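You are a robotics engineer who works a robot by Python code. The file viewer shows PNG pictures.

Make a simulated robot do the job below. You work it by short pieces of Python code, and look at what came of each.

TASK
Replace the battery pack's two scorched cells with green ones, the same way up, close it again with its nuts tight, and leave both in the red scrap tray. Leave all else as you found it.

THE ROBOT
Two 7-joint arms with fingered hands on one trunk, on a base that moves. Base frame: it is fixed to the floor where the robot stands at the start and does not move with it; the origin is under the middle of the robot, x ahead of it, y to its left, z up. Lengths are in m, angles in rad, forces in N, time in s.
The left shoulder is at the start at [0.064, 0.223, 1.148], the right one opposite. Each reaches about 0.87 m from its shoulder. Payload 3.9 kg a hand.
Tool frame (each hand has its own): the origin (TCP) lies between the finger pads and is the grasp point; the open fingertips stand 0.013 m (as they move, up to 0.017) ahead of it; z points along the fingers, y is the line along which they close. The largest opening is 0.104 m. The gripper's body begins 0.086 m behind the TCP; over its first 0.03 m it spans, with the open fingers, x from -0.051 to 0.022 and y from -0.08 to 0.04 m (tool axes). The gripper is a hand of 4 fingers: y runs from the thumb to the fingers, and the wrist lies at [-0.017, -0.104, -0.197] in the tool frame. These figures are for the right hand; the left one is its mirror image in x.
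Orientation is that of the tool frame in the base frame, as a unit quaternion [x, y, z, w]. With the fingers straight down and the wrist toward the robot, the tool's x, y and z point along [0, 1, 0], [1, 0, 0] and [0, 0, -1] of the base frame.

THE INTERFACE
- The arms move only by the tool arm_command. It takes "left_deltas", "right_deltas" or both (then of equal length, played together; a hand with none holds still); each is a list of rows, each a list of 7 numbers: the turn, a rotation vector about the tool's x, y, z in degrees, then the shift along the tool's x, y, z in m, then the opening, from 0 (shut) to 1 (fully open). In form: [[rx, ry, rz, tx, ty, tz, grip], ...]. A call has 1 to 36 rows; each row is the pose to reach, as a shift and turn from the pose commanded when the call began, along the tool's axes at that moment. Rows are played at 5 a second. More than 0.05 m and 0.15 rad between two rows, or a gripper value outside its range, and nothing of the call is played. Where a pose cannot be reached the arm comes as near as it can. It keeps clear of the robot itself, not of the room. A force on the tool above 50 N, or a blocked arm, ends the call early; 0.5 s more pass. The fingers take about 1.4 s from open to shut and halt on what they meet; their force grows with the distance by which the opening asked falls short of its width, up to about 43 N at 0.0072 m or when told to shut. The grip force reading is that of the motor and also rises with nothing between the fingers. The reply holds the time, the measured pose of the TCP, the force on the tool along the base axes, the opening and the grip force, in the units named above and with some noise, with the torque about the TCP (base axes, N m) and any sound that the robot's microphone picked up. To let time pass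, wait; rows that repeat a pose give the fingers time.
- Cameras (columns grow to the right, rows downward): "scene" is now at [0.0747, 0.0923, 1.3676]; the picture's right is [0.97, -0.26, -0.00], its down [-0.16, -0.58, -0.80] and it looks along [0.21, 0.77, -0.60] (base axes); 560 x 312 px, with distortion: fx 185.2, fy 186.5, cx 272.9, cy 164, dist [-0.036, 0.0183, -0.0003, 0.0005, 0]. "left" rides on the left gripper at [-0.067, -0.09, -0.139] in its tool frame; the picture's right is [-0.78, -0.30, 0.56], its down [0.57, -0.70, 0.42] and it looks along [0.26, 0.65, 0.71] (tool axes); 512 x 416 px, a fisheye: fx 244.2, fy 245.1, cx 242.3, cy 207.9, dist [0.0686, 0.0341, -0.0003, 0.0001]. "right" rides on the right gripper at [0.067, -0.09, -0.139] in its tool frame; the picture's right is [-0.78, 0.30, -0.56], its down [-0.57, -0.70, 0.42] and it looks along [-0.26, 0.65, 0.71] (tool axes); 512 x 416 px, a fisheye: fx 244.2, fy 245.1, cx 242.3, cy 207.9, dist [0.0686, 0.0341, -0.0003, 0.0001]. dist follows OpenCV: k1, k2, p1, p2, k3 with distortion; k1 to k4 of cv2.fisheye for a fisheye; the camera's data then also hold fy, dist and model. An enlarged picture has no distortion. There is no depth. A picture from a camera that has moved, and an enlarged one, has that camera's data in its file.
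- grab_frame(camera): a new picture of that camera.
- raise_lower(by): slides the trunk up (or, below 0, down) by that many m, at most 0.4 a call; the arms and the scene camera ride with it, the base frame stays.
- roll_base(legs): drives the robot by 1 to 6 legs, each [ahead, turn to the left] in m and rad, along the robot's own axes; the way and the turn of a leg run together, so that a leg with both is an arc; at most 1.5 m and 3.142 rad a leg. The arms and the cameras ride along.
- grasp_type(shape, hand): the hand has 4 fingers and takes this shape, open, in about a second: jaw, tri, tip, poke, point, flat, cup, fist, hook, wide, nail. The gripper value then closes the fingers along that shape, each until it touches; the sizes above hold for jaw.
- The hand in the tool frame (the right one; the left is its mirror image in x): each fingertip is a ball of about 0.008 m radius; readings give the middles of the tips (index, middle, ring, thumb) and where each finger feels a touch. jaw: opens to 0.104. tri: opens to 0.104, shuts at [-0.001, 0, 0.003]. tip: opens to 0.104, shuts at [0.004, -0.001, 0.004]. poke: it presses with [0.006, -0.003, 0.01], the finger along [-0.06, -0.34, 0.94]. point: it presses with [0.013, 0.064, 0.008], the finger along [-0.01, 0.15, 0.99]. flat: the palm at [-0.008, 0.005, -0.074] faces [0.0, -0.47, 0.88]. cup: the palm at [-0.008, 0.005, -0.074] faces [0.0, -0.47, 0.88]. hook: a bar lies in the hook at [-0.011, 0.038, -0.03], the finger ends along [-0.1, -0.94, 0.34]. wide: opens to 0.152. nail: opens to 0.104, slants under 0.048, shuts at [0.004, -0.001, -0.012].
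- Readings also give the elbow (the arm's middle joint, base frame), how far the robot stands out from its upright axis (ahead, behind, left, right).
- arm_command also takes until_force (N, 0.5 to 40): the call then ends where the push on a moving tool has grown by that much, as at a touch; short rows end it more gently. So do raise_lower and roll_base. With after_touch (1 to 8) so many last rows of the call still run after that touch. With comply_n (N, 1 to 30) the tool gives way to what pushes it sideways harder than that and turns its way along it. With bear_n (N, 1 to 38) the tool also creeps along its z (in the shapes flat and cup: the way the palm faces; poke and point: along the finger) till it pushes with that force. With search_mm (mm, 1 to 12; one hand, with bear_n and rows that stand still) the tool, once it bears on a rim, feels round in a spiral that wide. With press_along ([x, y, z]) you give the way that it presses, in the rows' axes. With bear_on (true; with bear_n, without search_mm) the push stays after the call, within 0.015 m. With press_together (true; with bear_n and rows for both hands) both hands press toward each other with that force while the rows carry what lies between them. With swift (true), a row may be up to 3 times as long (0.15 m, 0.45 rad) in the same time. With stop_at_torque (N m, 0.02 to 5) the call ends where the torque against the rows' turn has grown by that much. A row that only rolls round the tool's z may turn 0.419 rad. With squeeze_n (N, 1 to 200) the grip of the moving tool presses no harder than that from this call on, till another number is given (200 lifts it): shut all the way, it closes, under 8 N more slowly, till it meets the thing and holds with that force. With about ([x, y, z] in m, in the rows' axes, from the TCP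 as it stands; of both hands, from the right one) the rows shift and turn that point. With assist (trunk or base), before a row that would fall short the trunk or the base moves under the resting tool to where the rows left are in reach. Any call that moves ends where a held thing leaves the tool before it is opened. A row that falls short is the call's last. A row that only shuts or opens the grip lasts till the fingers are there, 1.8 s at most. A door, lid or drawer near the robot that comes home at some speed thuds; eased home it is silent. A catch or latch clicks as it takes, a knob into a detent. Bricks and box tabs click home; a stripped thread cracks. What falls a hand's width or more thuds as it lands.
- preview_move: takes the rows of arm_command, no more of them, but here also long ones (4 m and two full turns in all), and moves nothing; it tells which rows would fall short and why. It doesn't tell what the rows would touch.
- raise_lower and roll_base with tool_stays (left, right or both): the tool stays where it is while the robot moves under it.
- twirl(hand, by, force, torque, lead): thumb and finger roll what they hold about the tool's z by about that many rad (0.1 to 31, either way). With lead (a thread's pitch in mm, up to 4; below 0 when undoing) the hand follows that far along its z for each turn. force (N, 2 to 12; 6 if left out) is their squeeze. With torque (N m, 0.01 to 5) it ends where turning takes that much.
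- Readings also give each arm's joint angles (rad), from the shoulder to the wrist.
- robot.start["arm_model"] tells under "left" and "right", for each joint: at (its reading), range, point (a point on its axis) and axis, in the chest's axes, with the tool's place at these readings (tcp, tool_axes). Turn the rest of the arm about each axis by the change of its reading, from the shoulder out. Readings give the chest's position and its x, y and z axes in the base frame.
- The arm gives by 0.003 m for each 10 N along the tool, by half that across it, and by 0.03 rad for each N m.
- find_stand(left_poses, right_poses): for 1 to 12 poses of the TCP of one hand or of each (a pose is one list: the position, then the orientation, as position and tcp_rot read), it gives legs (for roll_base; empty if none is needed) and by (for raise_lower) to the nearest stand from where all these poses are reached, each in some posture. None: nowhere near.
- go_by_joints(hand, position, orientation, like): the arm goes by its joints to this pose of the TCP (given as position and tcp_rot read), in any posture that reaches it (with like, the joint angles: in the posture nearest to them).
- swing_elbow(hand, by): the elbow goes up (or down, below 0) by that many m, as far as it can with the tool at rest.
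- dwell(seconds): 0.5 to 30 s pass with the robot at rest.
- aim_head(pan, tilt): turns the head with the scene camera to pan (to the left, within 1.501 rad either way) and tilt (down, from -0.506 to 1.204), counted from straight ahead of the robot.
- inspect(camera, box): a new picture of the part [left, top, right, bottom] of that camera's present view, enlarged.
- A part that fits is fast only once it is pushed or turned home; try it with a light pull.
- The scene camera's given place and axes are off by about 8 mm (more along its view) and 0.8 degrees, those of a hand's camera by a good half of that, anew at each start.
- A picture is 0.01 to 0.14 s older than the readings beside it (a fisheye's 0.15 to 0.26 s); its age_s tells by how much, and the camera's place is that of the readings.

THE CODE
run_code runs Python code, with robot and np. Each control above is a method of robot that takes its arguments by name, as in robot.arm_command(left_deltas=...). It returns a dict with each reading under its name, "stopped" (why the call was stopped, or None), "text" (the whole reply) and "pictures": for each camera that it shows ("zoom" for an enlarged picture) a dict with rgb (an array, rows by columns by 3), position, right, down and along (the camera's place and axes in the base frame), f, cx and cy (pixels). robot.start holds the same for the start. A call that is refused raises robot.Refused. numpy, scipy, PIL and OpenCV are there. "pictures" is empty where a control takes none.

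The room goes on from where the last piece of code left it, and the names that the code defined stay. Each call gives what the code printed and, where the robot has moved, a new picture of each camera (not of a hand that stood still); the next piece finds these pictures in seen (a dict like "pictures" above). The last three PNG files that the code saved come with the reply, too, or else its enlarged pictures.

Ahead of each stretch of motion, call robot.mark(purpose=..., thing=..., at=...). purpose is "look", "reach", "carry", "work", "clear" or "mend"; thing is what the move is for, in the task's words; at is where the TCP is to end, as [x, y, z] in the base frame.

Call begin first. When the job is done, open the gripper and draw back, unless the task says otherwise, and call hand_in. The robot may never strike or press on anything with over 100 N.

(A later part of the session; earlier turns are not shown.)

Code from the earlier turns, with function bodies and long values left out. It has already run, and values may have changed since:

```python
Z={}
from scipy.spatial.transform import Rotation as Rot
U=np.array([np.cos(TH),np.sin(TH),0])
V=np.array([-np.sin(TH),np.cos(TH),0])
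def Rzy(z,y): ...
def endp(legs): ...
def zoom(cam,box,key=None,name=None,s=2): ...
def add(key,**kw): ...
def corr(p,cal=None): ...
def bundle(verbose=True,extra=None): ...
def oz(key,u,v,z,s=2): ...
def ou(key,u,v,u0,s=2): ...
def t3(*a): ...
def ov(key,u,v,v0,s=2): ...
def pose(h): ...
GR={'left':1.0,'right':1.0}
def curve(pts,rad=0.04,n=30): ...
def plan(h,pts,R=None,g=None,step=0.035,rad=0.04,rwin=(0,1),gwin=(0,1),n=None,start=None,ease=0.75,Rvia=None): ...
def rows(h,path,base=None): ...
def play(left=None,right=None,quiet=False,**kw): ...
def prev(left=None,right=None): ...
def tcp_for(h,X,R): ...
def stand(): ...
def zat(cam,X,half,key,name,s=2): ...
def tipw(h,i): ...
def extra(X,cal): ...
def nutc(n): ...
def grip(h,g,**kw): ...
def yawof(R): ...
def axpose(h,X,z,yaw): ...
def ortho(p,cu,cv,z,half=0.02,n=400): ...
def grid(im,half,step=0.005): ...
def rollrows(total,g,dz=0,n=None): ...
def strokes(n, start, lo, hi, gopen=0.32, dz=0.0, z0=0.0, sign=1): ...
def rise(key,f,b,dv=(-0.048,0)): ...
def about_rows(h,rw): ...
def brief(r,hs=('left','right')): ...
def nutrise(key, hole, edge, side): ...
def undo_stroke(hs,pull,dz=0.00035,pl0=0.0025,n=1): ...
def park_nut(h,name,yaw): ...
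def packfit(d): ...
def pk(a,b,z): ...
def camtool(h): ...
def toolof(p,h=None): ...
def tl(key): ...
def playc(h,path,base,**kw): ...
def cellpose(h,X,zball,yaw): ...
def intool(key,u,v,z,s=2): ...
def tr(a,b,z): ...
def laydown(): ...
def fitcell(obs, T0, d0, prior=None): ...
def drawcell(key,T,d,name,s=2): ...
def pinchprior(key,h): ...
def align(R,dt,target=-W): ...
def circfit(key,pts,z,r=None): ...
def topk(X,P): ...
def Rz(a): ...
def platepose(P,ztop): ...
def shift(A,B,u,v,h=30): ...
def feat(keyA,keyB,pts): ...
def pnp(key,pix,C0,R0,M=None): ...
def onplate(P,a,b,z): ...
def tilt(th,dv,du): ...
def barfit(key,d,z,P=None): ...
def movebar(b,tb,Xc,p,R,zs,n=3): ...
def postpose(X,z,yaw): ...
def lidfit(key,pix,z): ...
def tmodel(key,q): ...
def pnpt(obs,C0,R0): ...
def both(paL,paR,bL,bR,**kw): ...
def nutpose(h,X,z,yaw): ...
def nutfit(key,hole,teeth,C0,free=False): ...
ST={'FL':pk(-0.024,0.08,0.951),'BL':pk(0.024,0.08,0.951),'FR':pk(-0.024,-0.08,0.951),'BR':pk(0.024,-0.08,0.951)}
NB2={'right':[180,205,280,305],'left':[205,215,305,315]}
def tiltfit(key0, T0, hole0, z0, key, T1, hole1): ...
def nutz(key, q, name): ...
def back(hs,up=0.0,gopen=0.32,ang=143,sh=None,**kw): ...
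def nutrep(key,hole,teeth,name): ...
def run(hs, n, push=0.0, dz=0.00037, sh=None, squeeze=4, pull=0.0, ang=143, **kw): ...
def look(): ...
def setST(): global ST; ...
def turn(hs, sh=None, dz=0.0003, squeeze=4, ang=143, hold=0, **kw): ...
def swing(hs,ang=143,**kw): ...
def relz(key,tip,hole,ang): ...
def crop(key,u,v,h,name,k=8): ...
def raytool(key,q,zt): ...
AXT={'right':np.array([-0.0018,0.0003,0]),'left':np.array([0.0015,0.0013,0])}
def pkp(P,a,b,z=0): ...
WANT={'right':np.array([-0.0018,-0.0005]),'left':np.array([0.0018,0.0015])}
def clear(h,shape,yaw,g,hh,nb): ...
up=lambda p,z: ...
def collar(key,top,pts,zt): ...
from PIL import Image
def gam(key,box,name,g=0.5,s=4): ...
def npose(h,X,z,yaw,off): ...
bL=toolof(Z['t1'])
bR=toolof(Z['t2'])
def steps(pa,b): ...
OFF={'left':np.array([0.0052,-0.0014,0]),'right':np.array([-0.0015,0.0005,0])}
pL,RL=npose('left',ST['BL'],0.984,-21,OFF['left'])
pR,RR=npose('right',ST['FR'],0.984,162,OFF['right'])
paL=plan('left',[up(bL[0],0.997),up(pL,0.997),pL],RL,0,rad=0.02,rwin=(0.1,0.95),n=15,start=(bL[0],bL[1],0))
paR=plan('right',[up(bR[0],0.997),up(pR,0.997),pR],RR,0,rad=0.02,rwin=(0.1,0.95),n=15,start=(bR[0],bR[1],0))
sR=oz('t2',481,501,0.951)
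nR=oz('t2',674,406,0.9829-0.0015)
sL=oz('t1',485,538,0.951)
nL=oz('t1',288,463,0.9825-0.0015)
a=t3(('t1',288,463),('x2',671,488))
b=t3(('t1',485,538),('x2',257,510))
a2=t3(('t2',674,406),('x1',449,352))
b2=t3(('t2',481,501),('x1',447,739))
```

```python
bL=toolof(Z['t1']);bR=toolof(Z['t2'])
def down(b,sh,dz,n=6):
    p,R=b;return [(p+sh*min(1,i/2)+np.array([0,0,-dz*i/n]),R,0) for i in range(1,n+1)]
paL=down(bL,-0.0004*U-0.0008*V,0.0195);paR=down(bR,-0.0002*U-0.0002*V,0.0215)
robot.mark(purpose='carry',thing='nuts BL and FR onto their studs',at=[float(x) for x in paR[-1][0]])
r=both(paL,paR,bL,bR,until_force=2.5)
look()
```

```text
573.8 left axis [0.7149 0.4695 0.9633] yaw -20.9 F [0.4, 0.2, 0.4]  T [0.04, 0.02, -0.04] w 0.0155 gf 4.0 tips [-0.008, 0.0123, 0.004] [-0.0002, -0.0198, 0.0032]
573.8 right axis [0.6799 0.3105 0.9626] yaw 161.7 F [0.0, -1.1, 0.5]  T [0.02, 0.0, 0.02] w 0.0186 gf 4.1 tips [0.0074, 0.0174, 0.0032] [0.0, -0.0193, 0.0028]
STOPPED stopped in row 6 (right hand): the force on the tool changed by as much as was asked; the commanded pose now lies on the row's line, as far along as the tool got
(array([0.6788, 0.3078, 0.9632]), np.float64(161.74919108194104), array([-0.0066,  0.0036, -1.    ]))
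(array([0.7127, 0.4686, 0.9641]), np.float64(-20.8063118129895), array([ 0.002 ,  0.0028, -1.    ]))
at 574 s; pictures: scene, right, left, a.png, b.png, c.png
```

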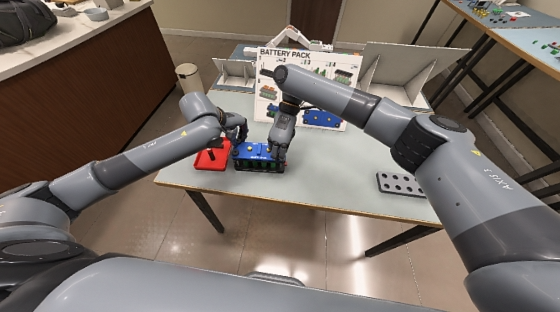

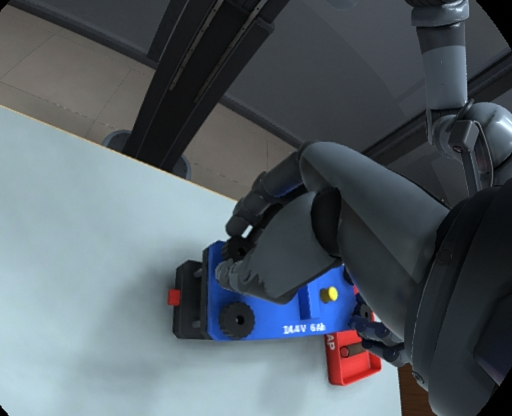

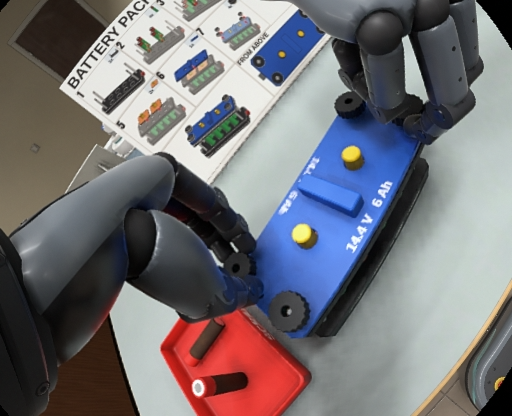

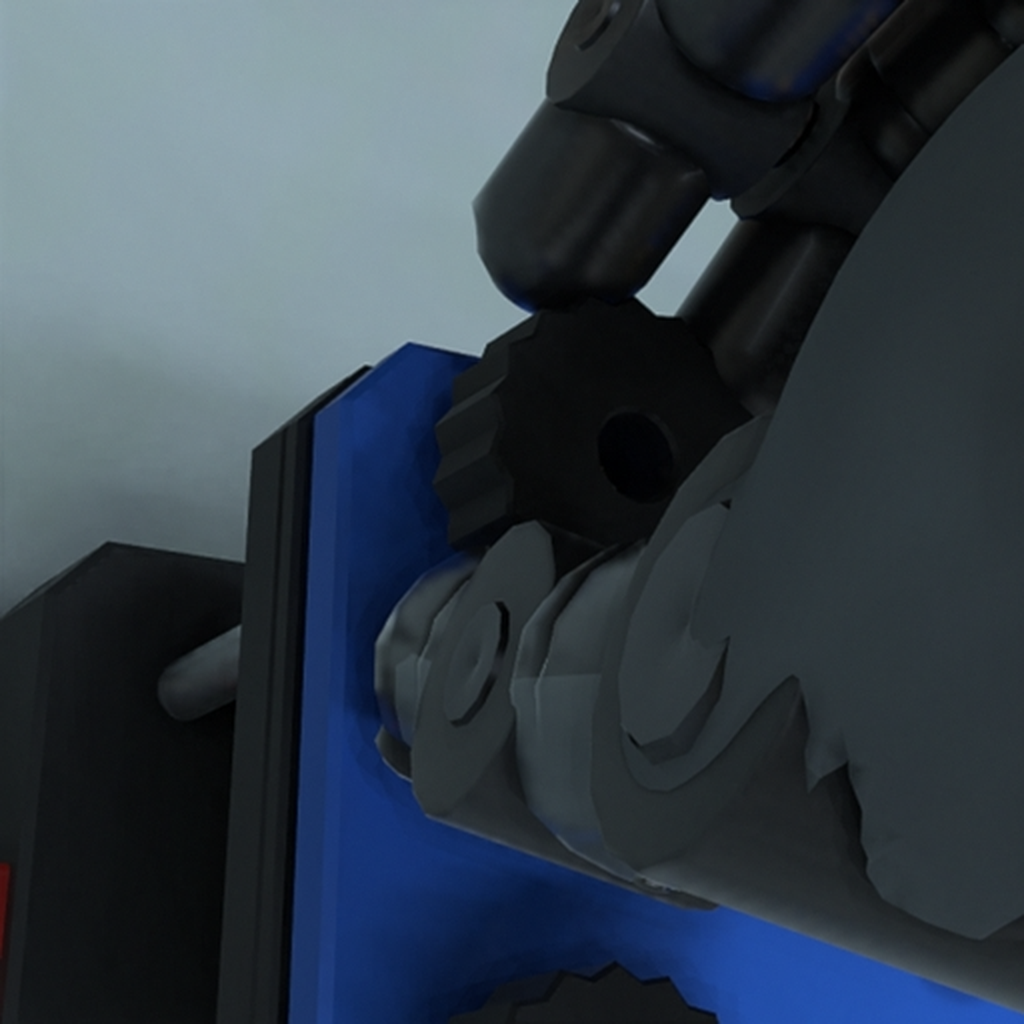

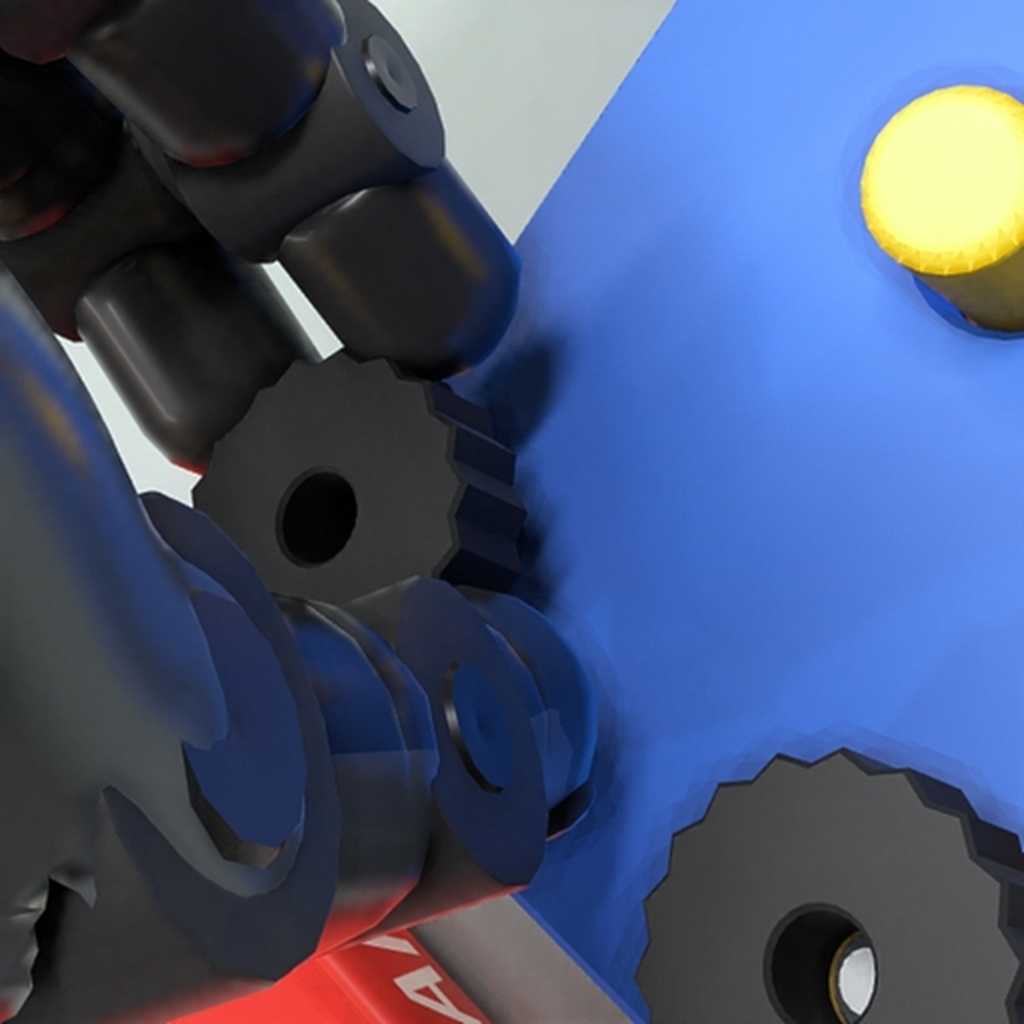

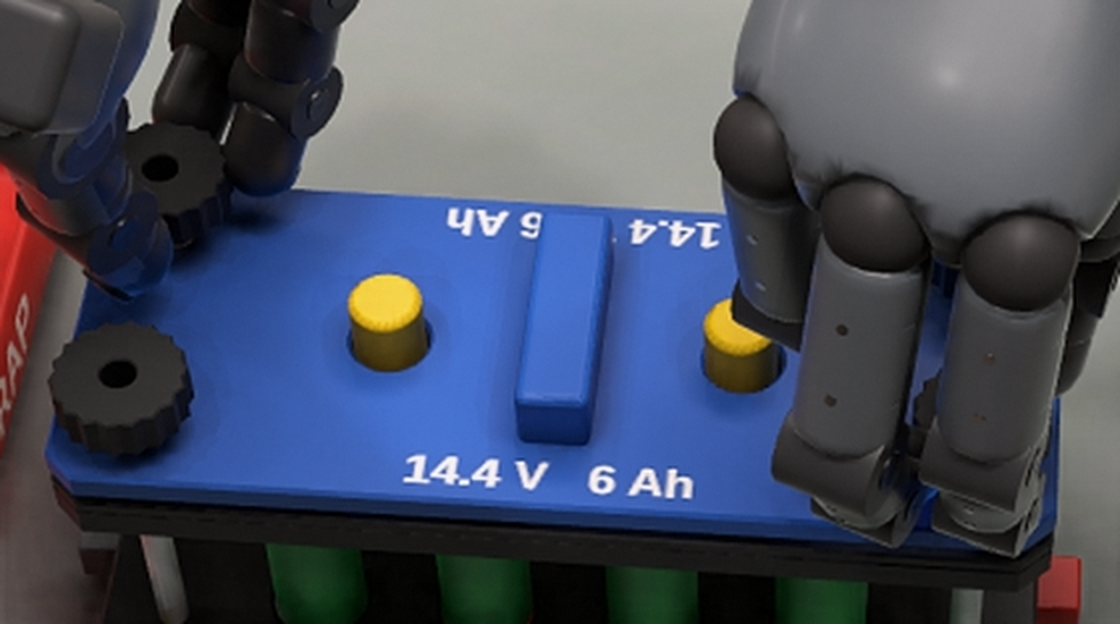

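```python
print(raytool('t2',(640,455),0.0015),raytool('t1',(316,517),0.0015))
def arows(ax,rw):
    out=[]
    for x in rw:
        R=Rot.from_rotvec(np.radians(x[:3])).as_matrix();t=ax-R@ax+np.array(x[3:6])
        out.append([float(v) for v in list(x[:3])+list(t)+[x[6]]])
    return out
OFF={'left':np.array([0.0055,-0.0019,0]),'right':np.array([-0.0021,0.0,0])}
rw=[[0,0,0,0,0,0,0]]*2+[[0,0,115*i/7,0,0,0,0] for i in range(1,8)]
robot.mark(purpose='work',thing='nuts BL and FR',at=[float(x) for x in pose('right')[0]])
r=robot.arm_command(left_deltas=arows(OFF['left'],rw),right_deltas=arows(OFF['right'],rw),bear_n=2,squeeze_n=4);brief(r)
look()
```

```text
[-0.0031  0.      0.0015] [ 0.0063 -0.0019  0.0015]
576.2 left axis [0.7069 0.4766 0.9618] yaw -136.3 F [2.0, 0.9, 2.5]  T [-0.02, 0.0, 0.01] w 0.0149 gf 3.7 tips [-0.008, 0.0123, 0.004] [-0.0002, -0.0198, 0.0032]
576.2 right axis [0.6781 0.3113 0.9635] yaw 47.2 F [-2.9, -0.3, 1.6]  T [-0.01, 0.0, 0.07] w 0.019 gf 4.3 tips [0.0081, 0.0161, 0.0031] [-0.0007, -0.018, 0.0021]
(array([0.6779, 0.313 , 0.9626]), np.float64(47.08626796961497), array([ 0.0012,  0.0036, -1.    ]))
(array([0.7068, 0.4769, 0.9626]), np.float64(-136.10553575959332), array([-0.0007,  0.0036, -1.    ]))
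at 576 s; pictures: scene, right, left, a.png, b.png, c.png
```

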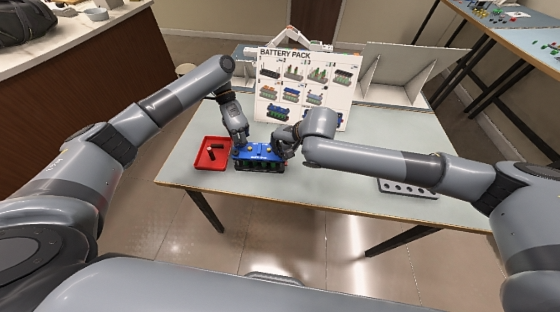

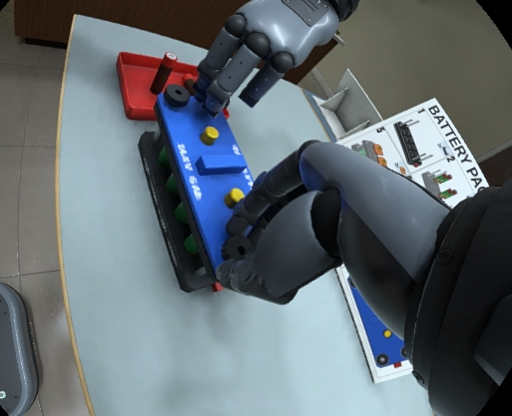

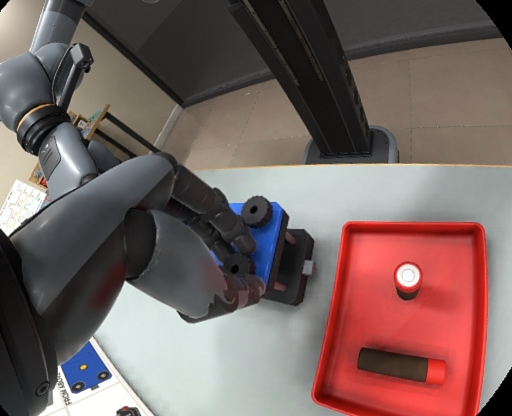

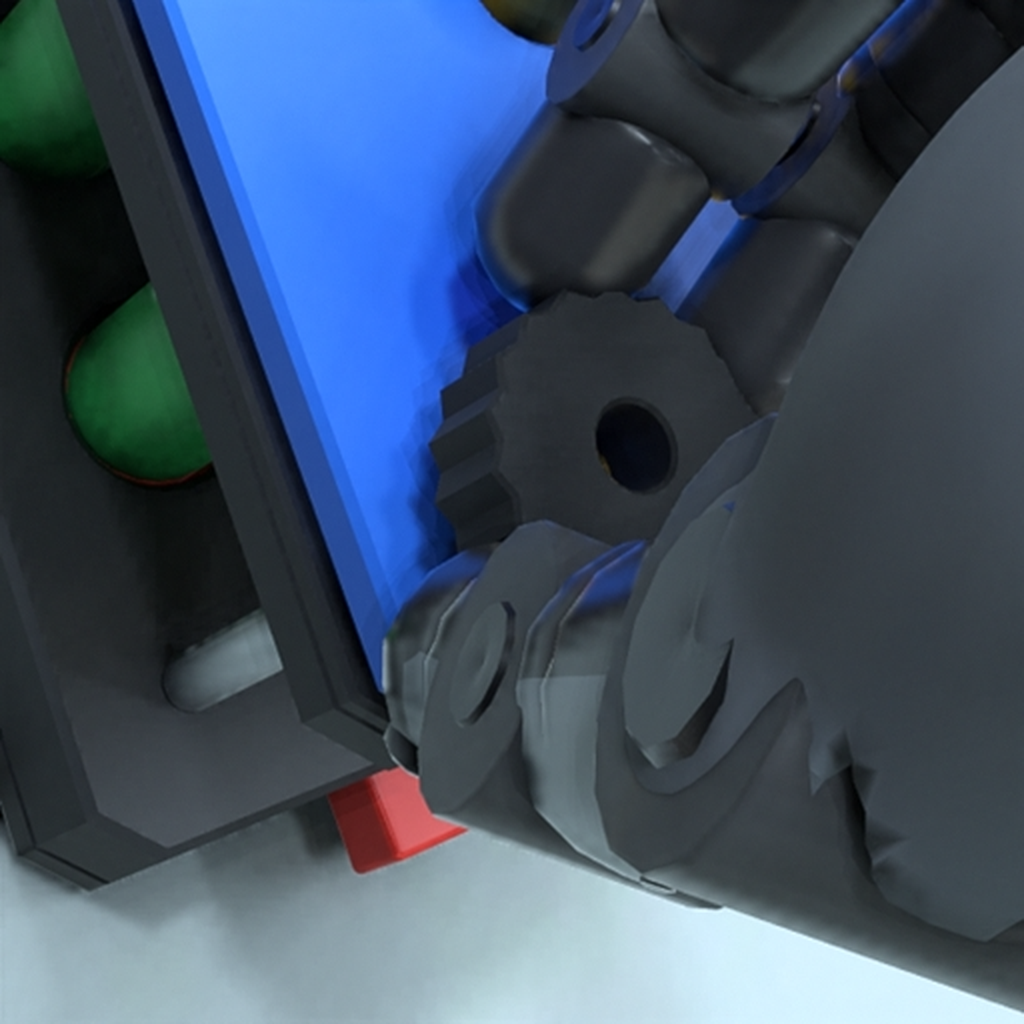

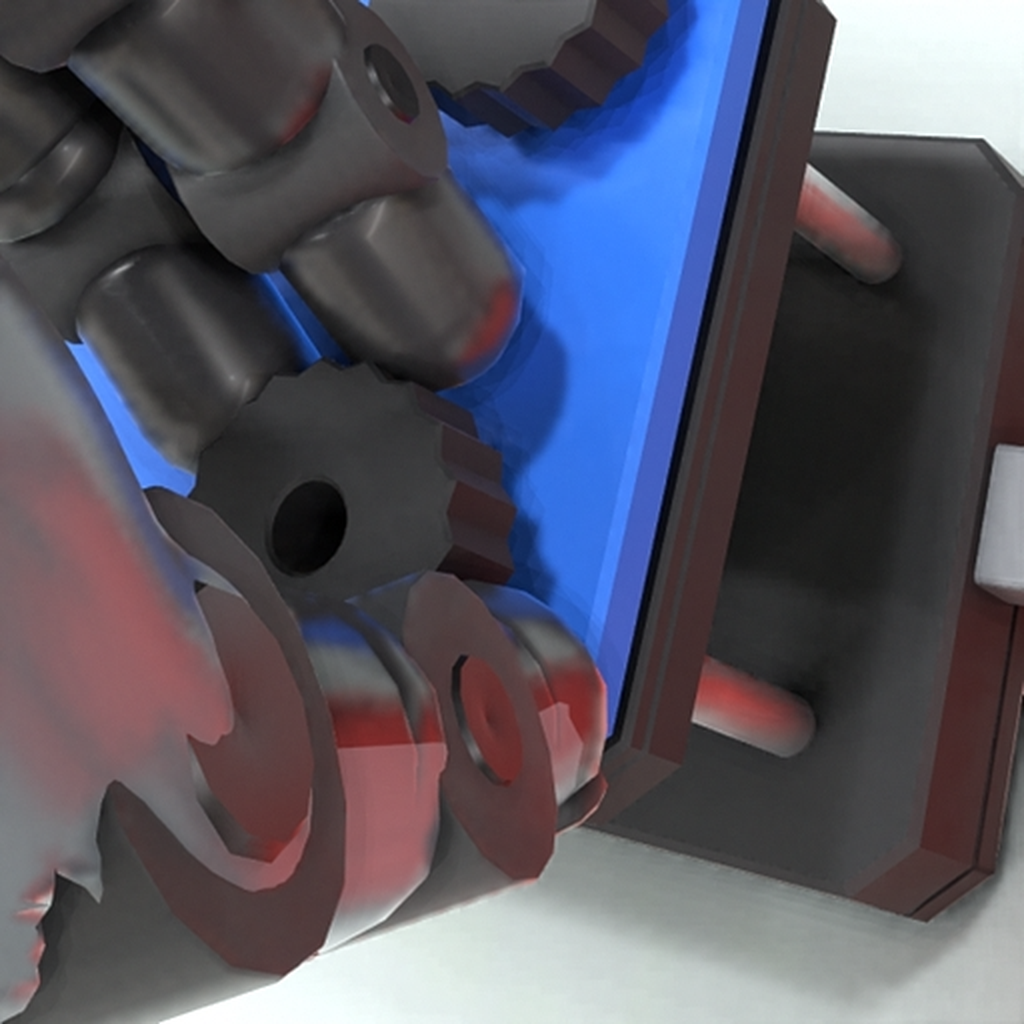

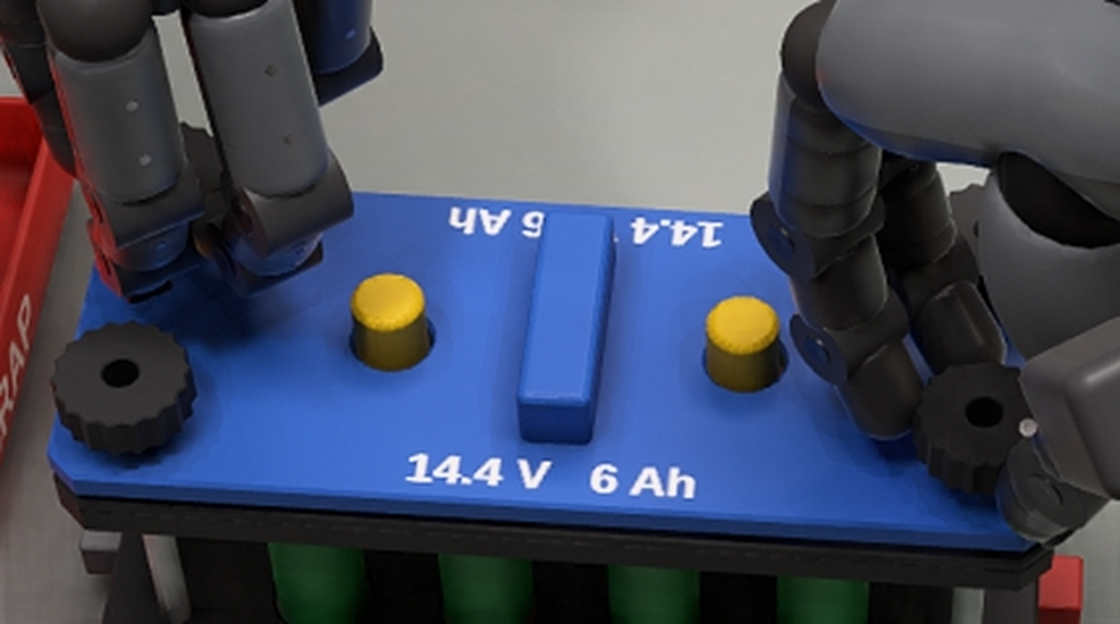

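```python
def prow(n0,n,an,z,g):
    R=Rot.from_euler('z',an,degrees=True).as_matrix();t=np.r_[n0[:2],0]-R@np.r_[n[:2],0]+[0,0,z]
    return [0.,0.,float(an)]+[float(x) for x in t]+[float(g)]
def backrows(h,n0,ang,z0=0,dz=0,gopen=0.305,a0=0):
    m=int(np.ceil(abs(ang)/23.9));w=np.r_[WANT[h][:2]];n0=np.array(n0[:2])
    return [prow(n0,n0,a0,z0,gopen)]+[prow(n0,n0+(w-n0)*min(1,1.5*i/m),a0-ang*i/m,z0+dz*i/m,gopen) for i in range(1,m+1)]
nR=raytool('t2',(637,445),0.0013);nL=raytool('t1',(307,527),0.0013);print(nR,nL)
r=robot.arm_command(left_deltas=backrows('left',nL,115),right_deltas=backrows('right',nR,115));GR['left']=GR['right']=0.305;brief(r)
look()
```

```text
[-0.0025  0.0005  0.0013] [ 0.0071 -0.0023  0.0013]
Traceback (most recent call last):
  File "code203", line 8, in <module>
    r=robot.arm_command(left_deltas=backrows('left',nL,115),right_deltas=backrows('right',nR,115));GR['left']=GR['right']=0.305;brief(r)
Refused: row 2 steps farther than a row can; nothing moved
at 576 s; pictures: scene
```

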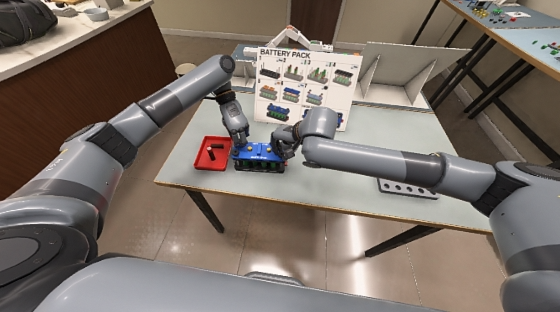

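```python
def backrows(h,n0,ang,z0=0,dz=0,gopen=0.305,a0=0):
    w=np.r_[WANT[h][:2]];n0=np.array(n0[:2]);m=int(np.ceil((abs(ang)-8)/23.9))
    return [prow(n0,n0,a0,z0,gopen),prow(n0,w,a0-8,z0,gopen)]+[prow(n0,w,a0-8-(ang-8)*i/m,z0+dz*i/m,gopen) for i in range(1,m+1)]
r=robot.arm_command(left_deltas=backrows('left',nL,115),right_deltas=backrows('right',nR,115));GR['left']=GR['right']=0.305;brief(r)
look()
```

```text
579.1 left axis [0.7142 0.4747 0.9622] yaw -21.0 F [0.1, 0.1, 0.6]  T [0.0, 0.0, 0.0] w 0.0303 gf 0.0 tips [-0.0094, 0.0238, 0.0046] [0.0003, -0.0253, 0.0035]
579.1 right axis [0.6809 0.3103 0.9627] yaw 162.0 F [0.1, -0.2, 0.5]  T [0.01, 0.0, -0.01] w 0.0309 gf 0.1 tips [0.0083, 0.023, 0.0033] [0.0009, -0.0251, 0.0032]
(array([0.6793, 0.3107, 0.9624]), np.float64(162.1184818271917), array([ 0.0005,  0.006 , -1.    ]))
(array([0.7139, 0.4738, 0.9641]), np.float64(-20.792676123893024), array([ 0.0019,  0.0043, -1.    ]))
at 579 s; pictures: scene, right, left, a.png, b.png, c.png
```

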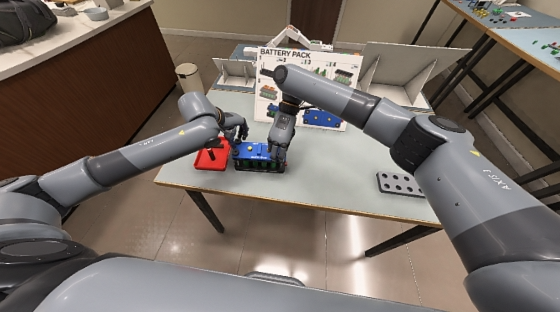

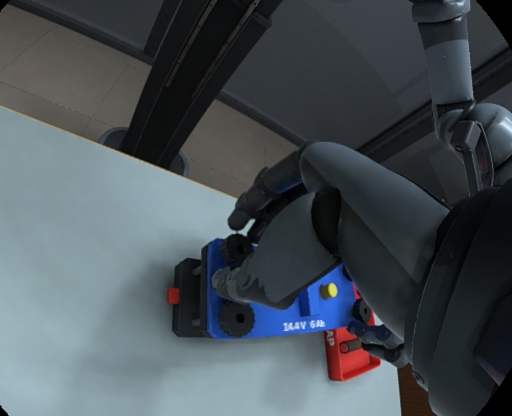

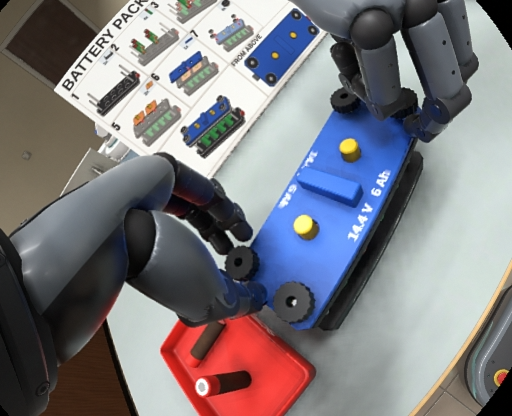

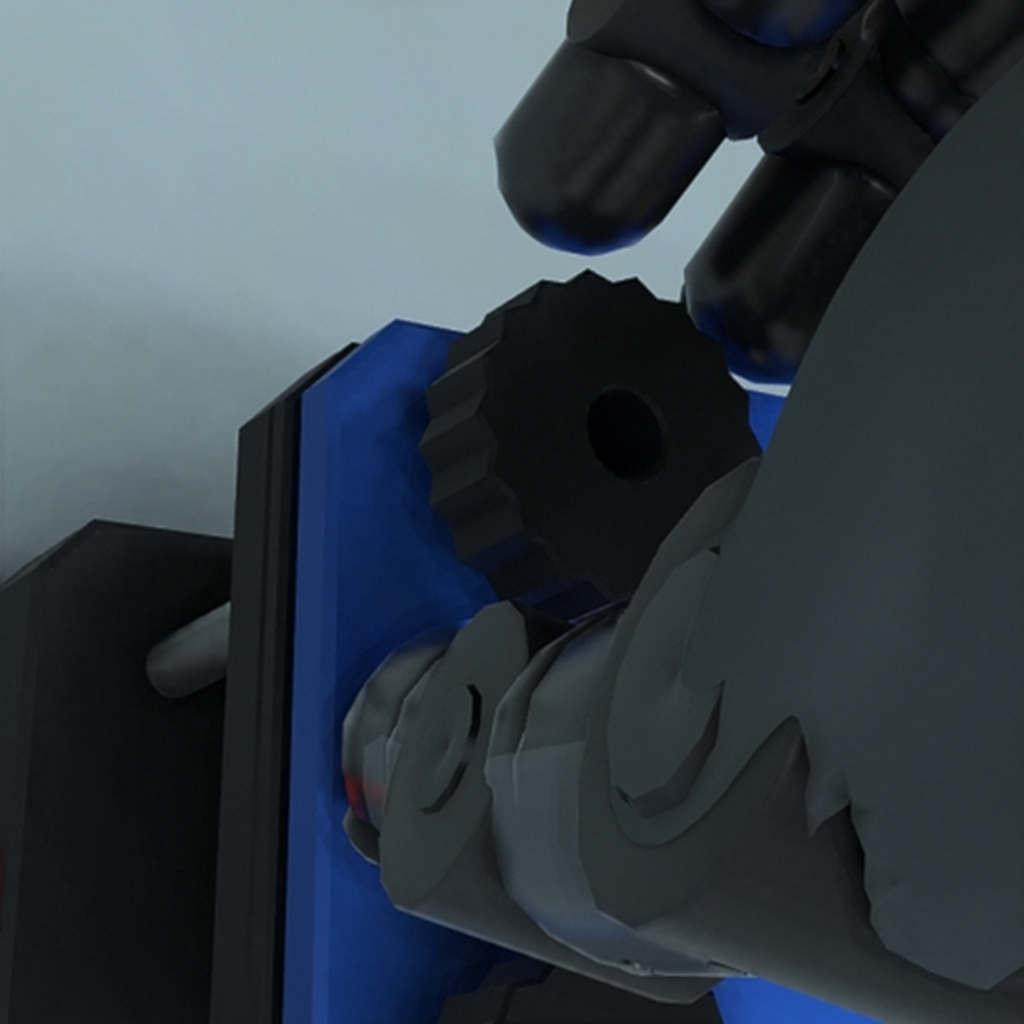

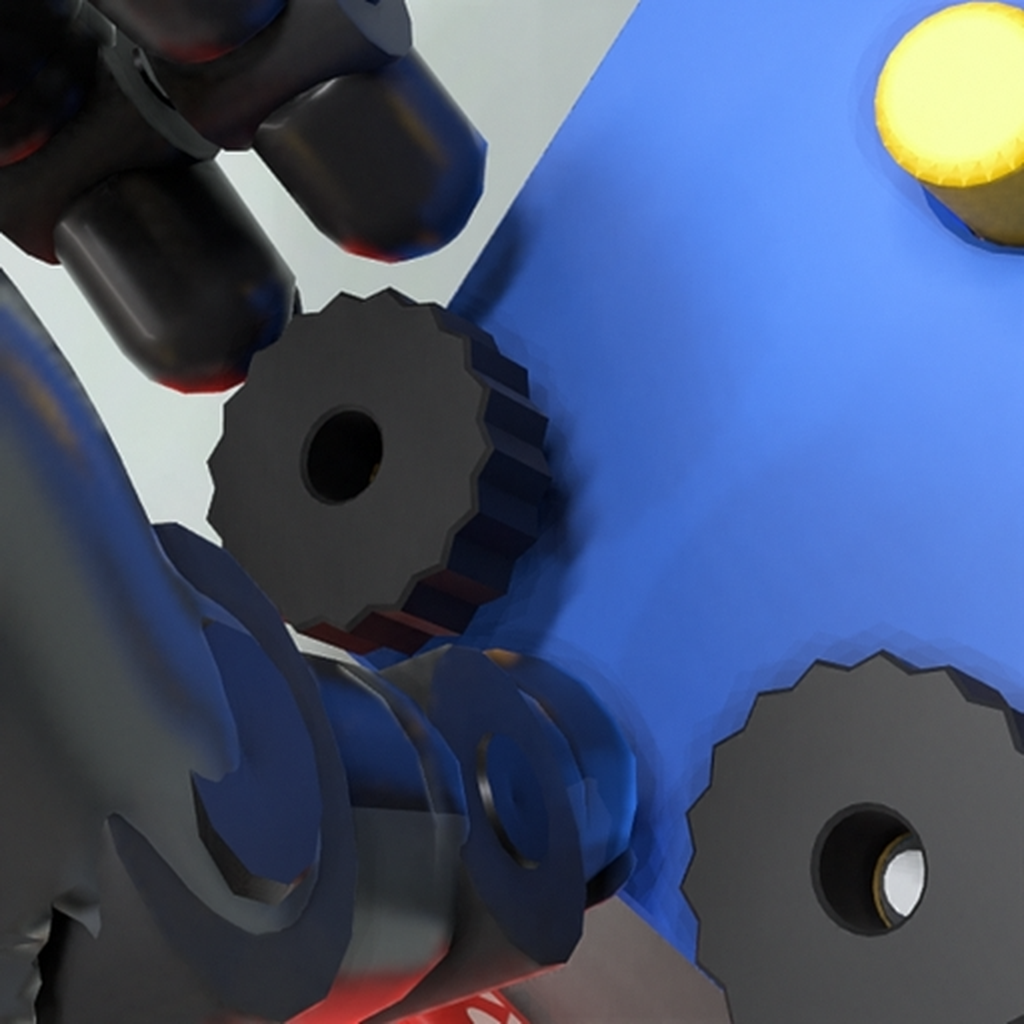

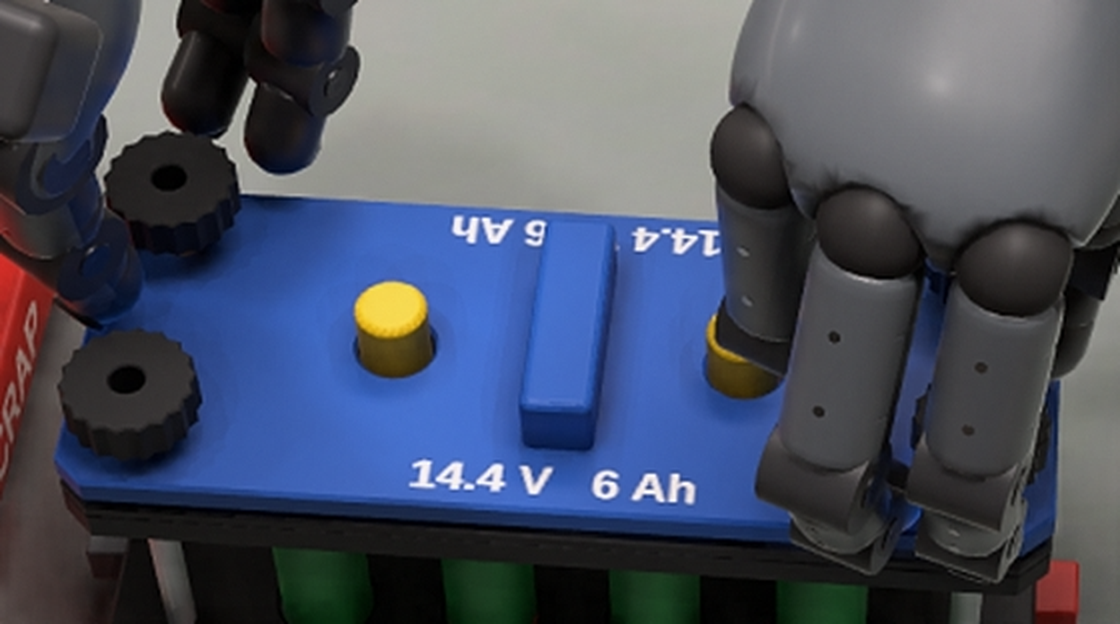

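```python
GO=0.30
def cycrows(h,n,n0=None,dz0=0.0,push=0.0,pull=0.0,ang=115,dz=0.00032,endpinch=False):
    w=np.r_[WANT[h][:2]];n0=w if n0 is None else np.array(n0[:2]);ax=AXT[h][:2]
    c=n0-w+ax   # where the turning axis is to be, in the present tool frame
    m=int(np.ceil(ang/23.9));rw=[];z=dz0
    if np.linalg.norm(n0-w)>0.0012 or abs(dz0)>0.001: rw.append(prow(c,ax,0,z,GO))
    elif np.linalg.norm(n0-w)>0: pass
    for k in range(n):
        if k==0 and not rw: c0=ax;rw.append(prow(ax,ax,0,0,0));c=ax;z=0
        else: rw.append(prow(c,ax,0,z,0))
        for i in range(1,m+1): rw.append(prow(c,ax,ang*i/m,z+dz*i/m+push*min(1,i/2),0))
        z+=dz
        if k==n-1 and pull: rw+=[prow(c,ax,ang,z-pull,0)]*4;break
        if k==n-1 and endpinch: break
        rw.append(prow(c,ax,ang,z+push,GO))
        for i in range(1,m+1): rw.append(prow(c,ax,ang*(1-i/m),z+push*(1-min(1,i/2)),GO))
    return rw
def cyc(n,nL=None,nR=None,dzL=0,dzR=0,squeeze=4,kw={},**k):
    a=cycrows('left',n,nL,dzL,**k);b=cycrows('right',n,nR,dzR,**k)
    if len(a)<len(b): a=[[0.,0,0,0,0,0,GO]]+a
    if len(b)<len(a): b=[[0.,0,0,0,0,0,GO]]+b
    r=robot.arm_command(left_deltas=a,right_deltas=b,squeeze_n=squeeze,**kw);GR['left']=a[-1][6];GR['right']=b[-1][6];brief(r);return r
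nR=raytool('t2',(626,434),0.0010);nL=raytool('t1',(342,455),0.0018);print(nR,nL)
print(raytool('t2',(626,456),0.0005),raytool('t1',(347,445),0.0005))
r=cyc(2,None,nR,dzL=0,dzR=0.0005,push=0.0005,pull=0.0015)
look()
```

```text
[-0.0012  0.0005  0.001 ] [0.0027 0.0014 0.0018]
[-0.0016 -0.0014  0.0005] [0.0014 0.0011 0.0005]
586.6 left axis [0.7143 0.4738 0.9602] yaw -135.9 F [-0.9, 0.2, 0.0] [-1.12, -0.96, -0.39] T [0.0, 0.0, 0.01] w 0.0176 gf 3.8 tips [-0.0085, 0.0167, 0.0039] [0.0009, -0.0175, 0.0022]
586.6 right axis [0.6792 0.3108 0.9624] yaw 46.9 F [2.0, 3.4, 0.4] [1.14, 3.14, -0.46] T [0.01, -0.03, 0.03] w 0.0164 gf 4.0 tips [0.0082, 0.0147, 0.0044] [0.0004, -0.019, 0.0034]
(array([0.6794, 0.3128, 0.9612]), np.float64(46.7969611992319), array([-0.0018,  0.0089, -1.    ]))
(array([0.7145, 0.4761, 0.9622]), np.float64(-135.821432447573), array([-0.0031,  0.0059, -1.    ]))
at 587 s; pictures: scene, right, left, a.png, b.png, c.png
```

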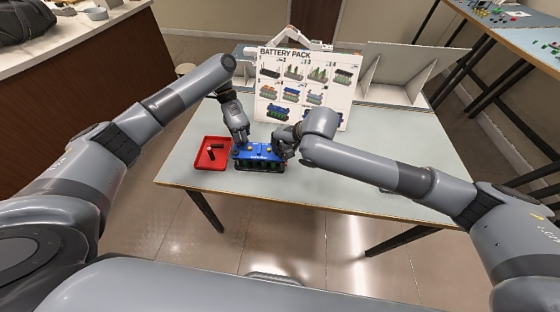

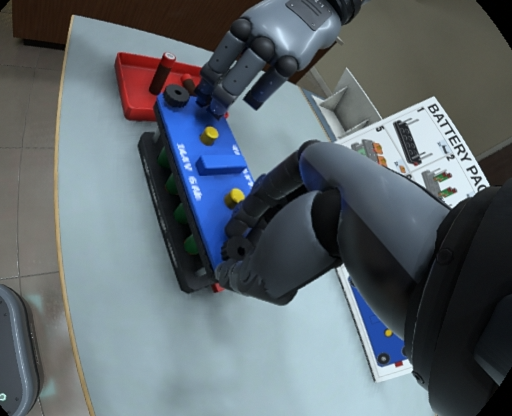

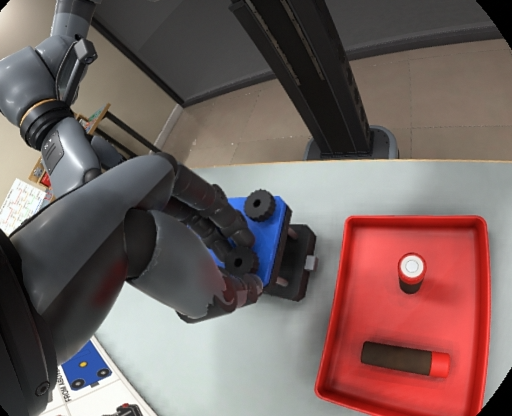

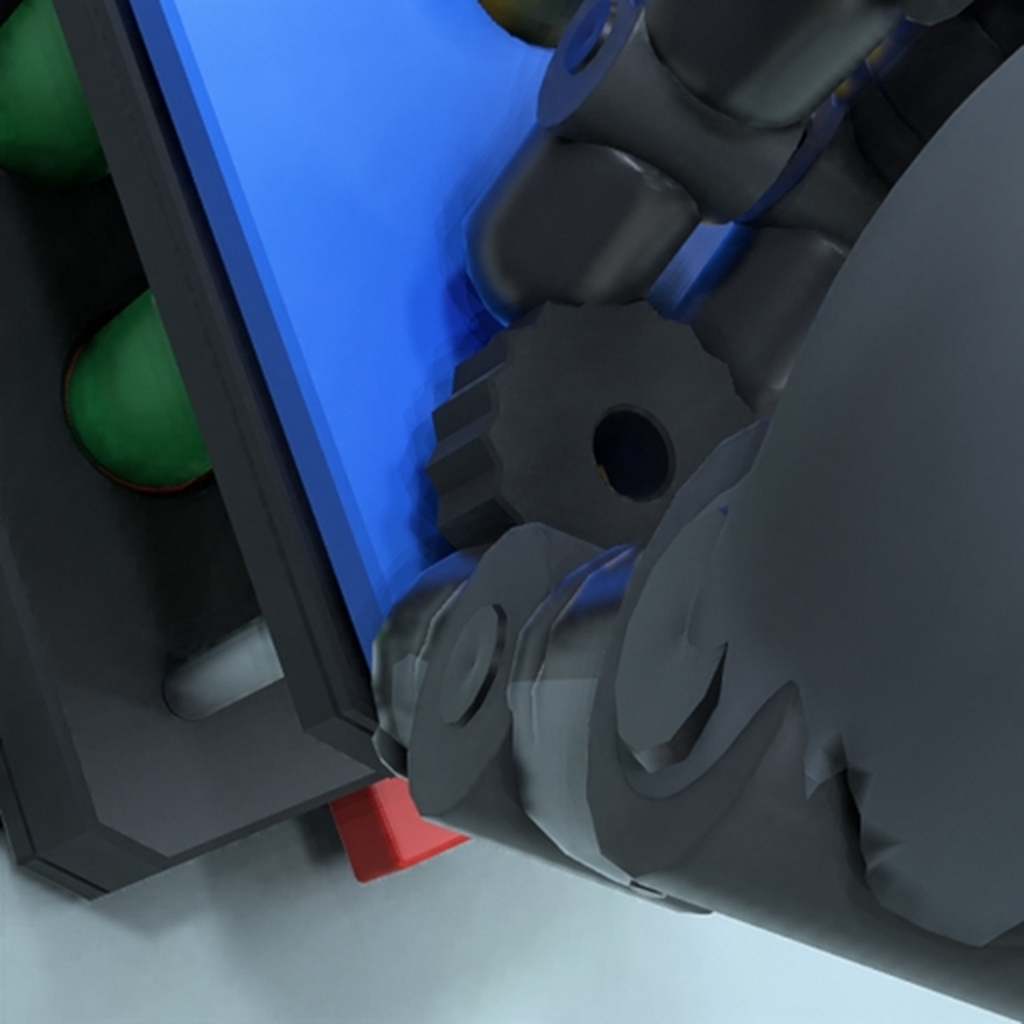

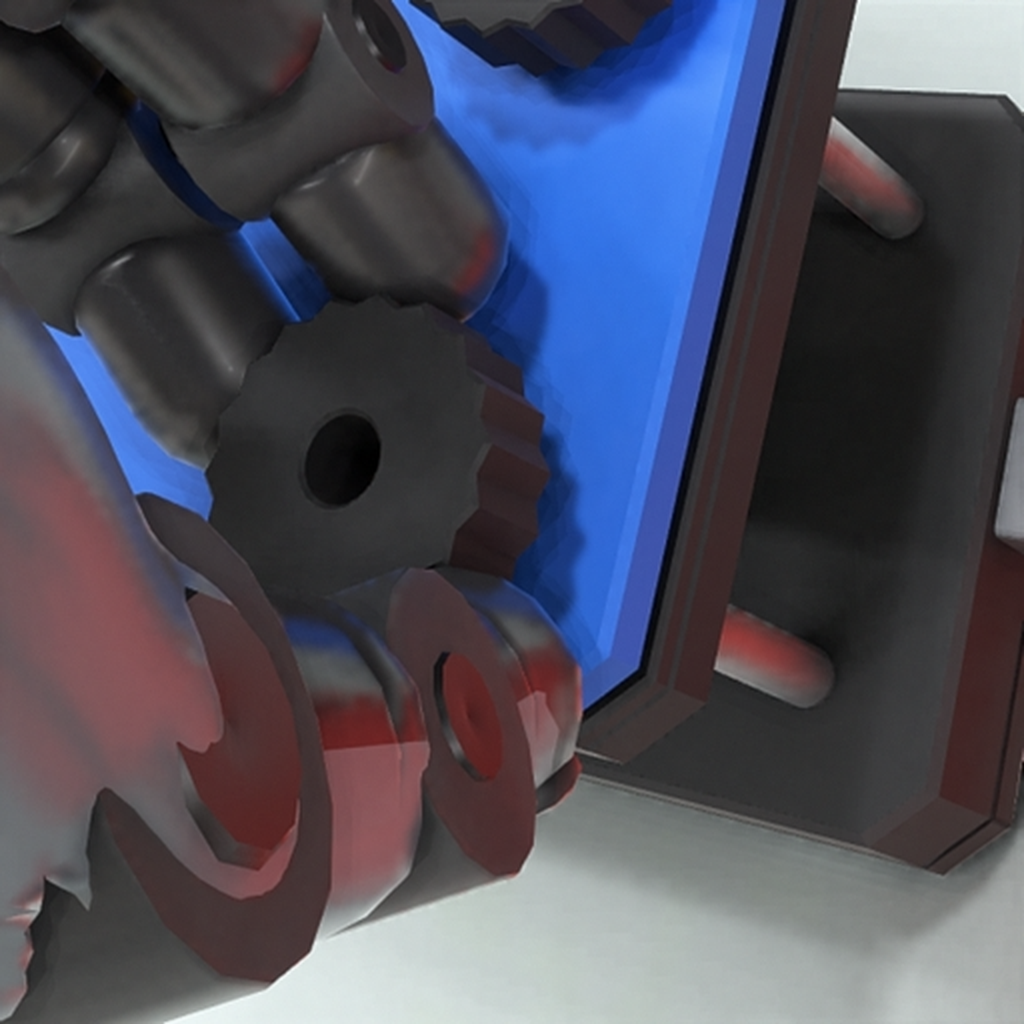

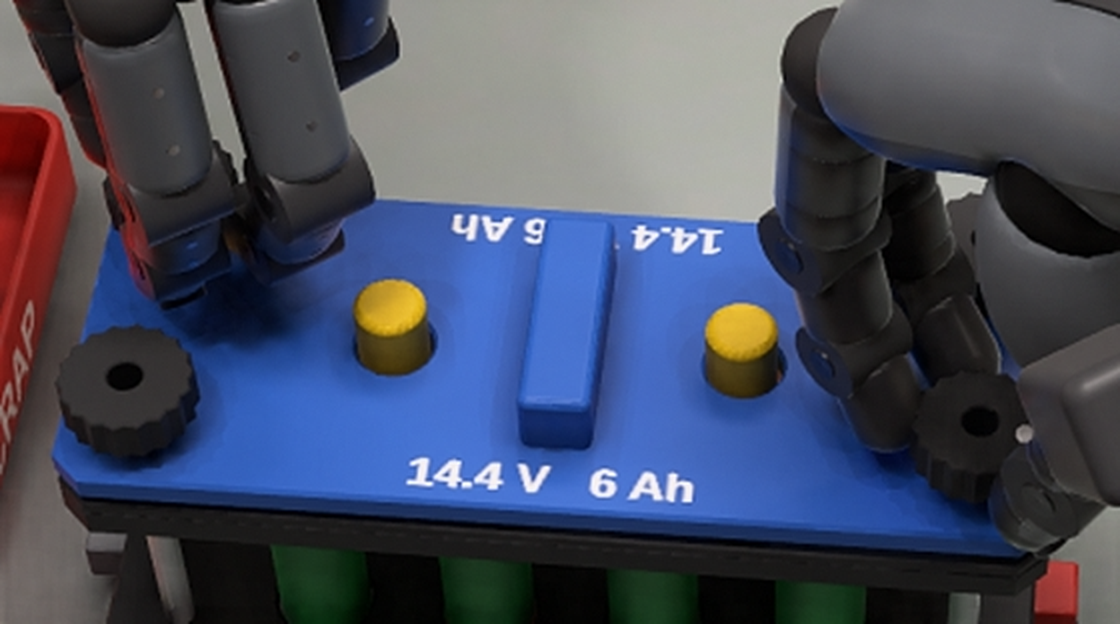

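```python
def pprows(h,n,n0=None,dz0=0.0,push=0.0,ang=115,angback=None,dz=0.00032,m=None):
    # from pinching at the end of a stroke to pinching at the end of a stroke
    w=np.r_[WANT[h][:2]];n0=w if n0 is None else np.array(n0[:2]);ax=AXT[h][:2];c=n0-w+ax
    if np.linalg.norm(c-ax)>0.0025: c=ax+(c-ax)*0.0025/np.linalg.norm(c-ax)
    rw=[];z=0.0;a=0.0;cc=ax
    for k in range(n):
        ab=angback if (k==0 and angback) else ang;mb=int(np.ceil(ab/23.9));mt=m or int(np.ceil(ang/23.9))
        rw.append(prow(cc,ax,a,z,GO));z1=z+(dz0 if k==0 else 0)-(push if k else 0)
        for i in range(1,mb+1): rw.append(prow(cc+(c-cc)*i/mb,ax,a-ab*i/mb,z+(z1-z)*i/mb,GO))
        cc=c;z=z1;a-=ab;rw.append(prow(c,ax,a,z,0))
        for i in range(1,mt+1): rw.append(prow(c,ax,a+ang*i/mt,z+dz*i/mt+push*min(1,i/2),0))
        z+=dz+push;a+=ang
    return rw
def pp(n,nL=None,nR=None,dzL=0,dzR=0,squeeze=4,kw={},**k):
    a=pprows('left',n,nL,dzL,**k);b=pprows('right',n,nR,dzR,**k)
    r=robot.arm_command(left_deltas=a,right_deltas=b,squeeze_n=squeeze,**kw);GR['left']=GR['right']=0;brief(r);return r
def look2():
    zoom('right',NB2['right'],'t2',None);zoom('left',NB2['left'],'t1',None);zat('scene',pk(0,0.0,0.955),30,'t4','c.png')
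    a=np.hstack([Z['t1']['rgb'],Z['t2']['rgb']]).astype(float)/255
    Image.fromarray((a**0.7*255).astype(np.uint8)).save('a.png');print('L',tl('t1'),'R',tl('t2'))
NS=3
r=pp(3,dzL=0.001,dzR=0.001,push=0.0005);NS+=3
look2()
```

```text
600.6 left axis [0.7132 0.4739 0.9597] yaw -135.9 F [-2.4, -2.0, 0.7]  T [-0.03, -0.03, 0.02] w 0.0159 gf 3.6 tips [-0.0073, 0.0146, 0.0038] [-0.0016, -0.0181, 0.0029]
600.6 right axis [0.6793 0.3103 0.9602] yaw 46.7 F [1.7, 2.6, 0.1]  T [-0.03, 0.02, 0.0] w 0.0177 gf 4.5 tips [0.0079, 0.0163, 0.0039] [0.0004, -0.019, 0.0034]
L (array([0.713 , 0.4745, 0.9604]), np.float64(-135.87775576544541), array([ 0.0014, -0.0031, -1.    ])) R (array([0.6785, 0.3114, 0.9615]), np.float64(46.56474883062198), array([-0.0002,  0.004 , -1.    ]))
at 601 s; pictures: scene, c.png, a.png
```

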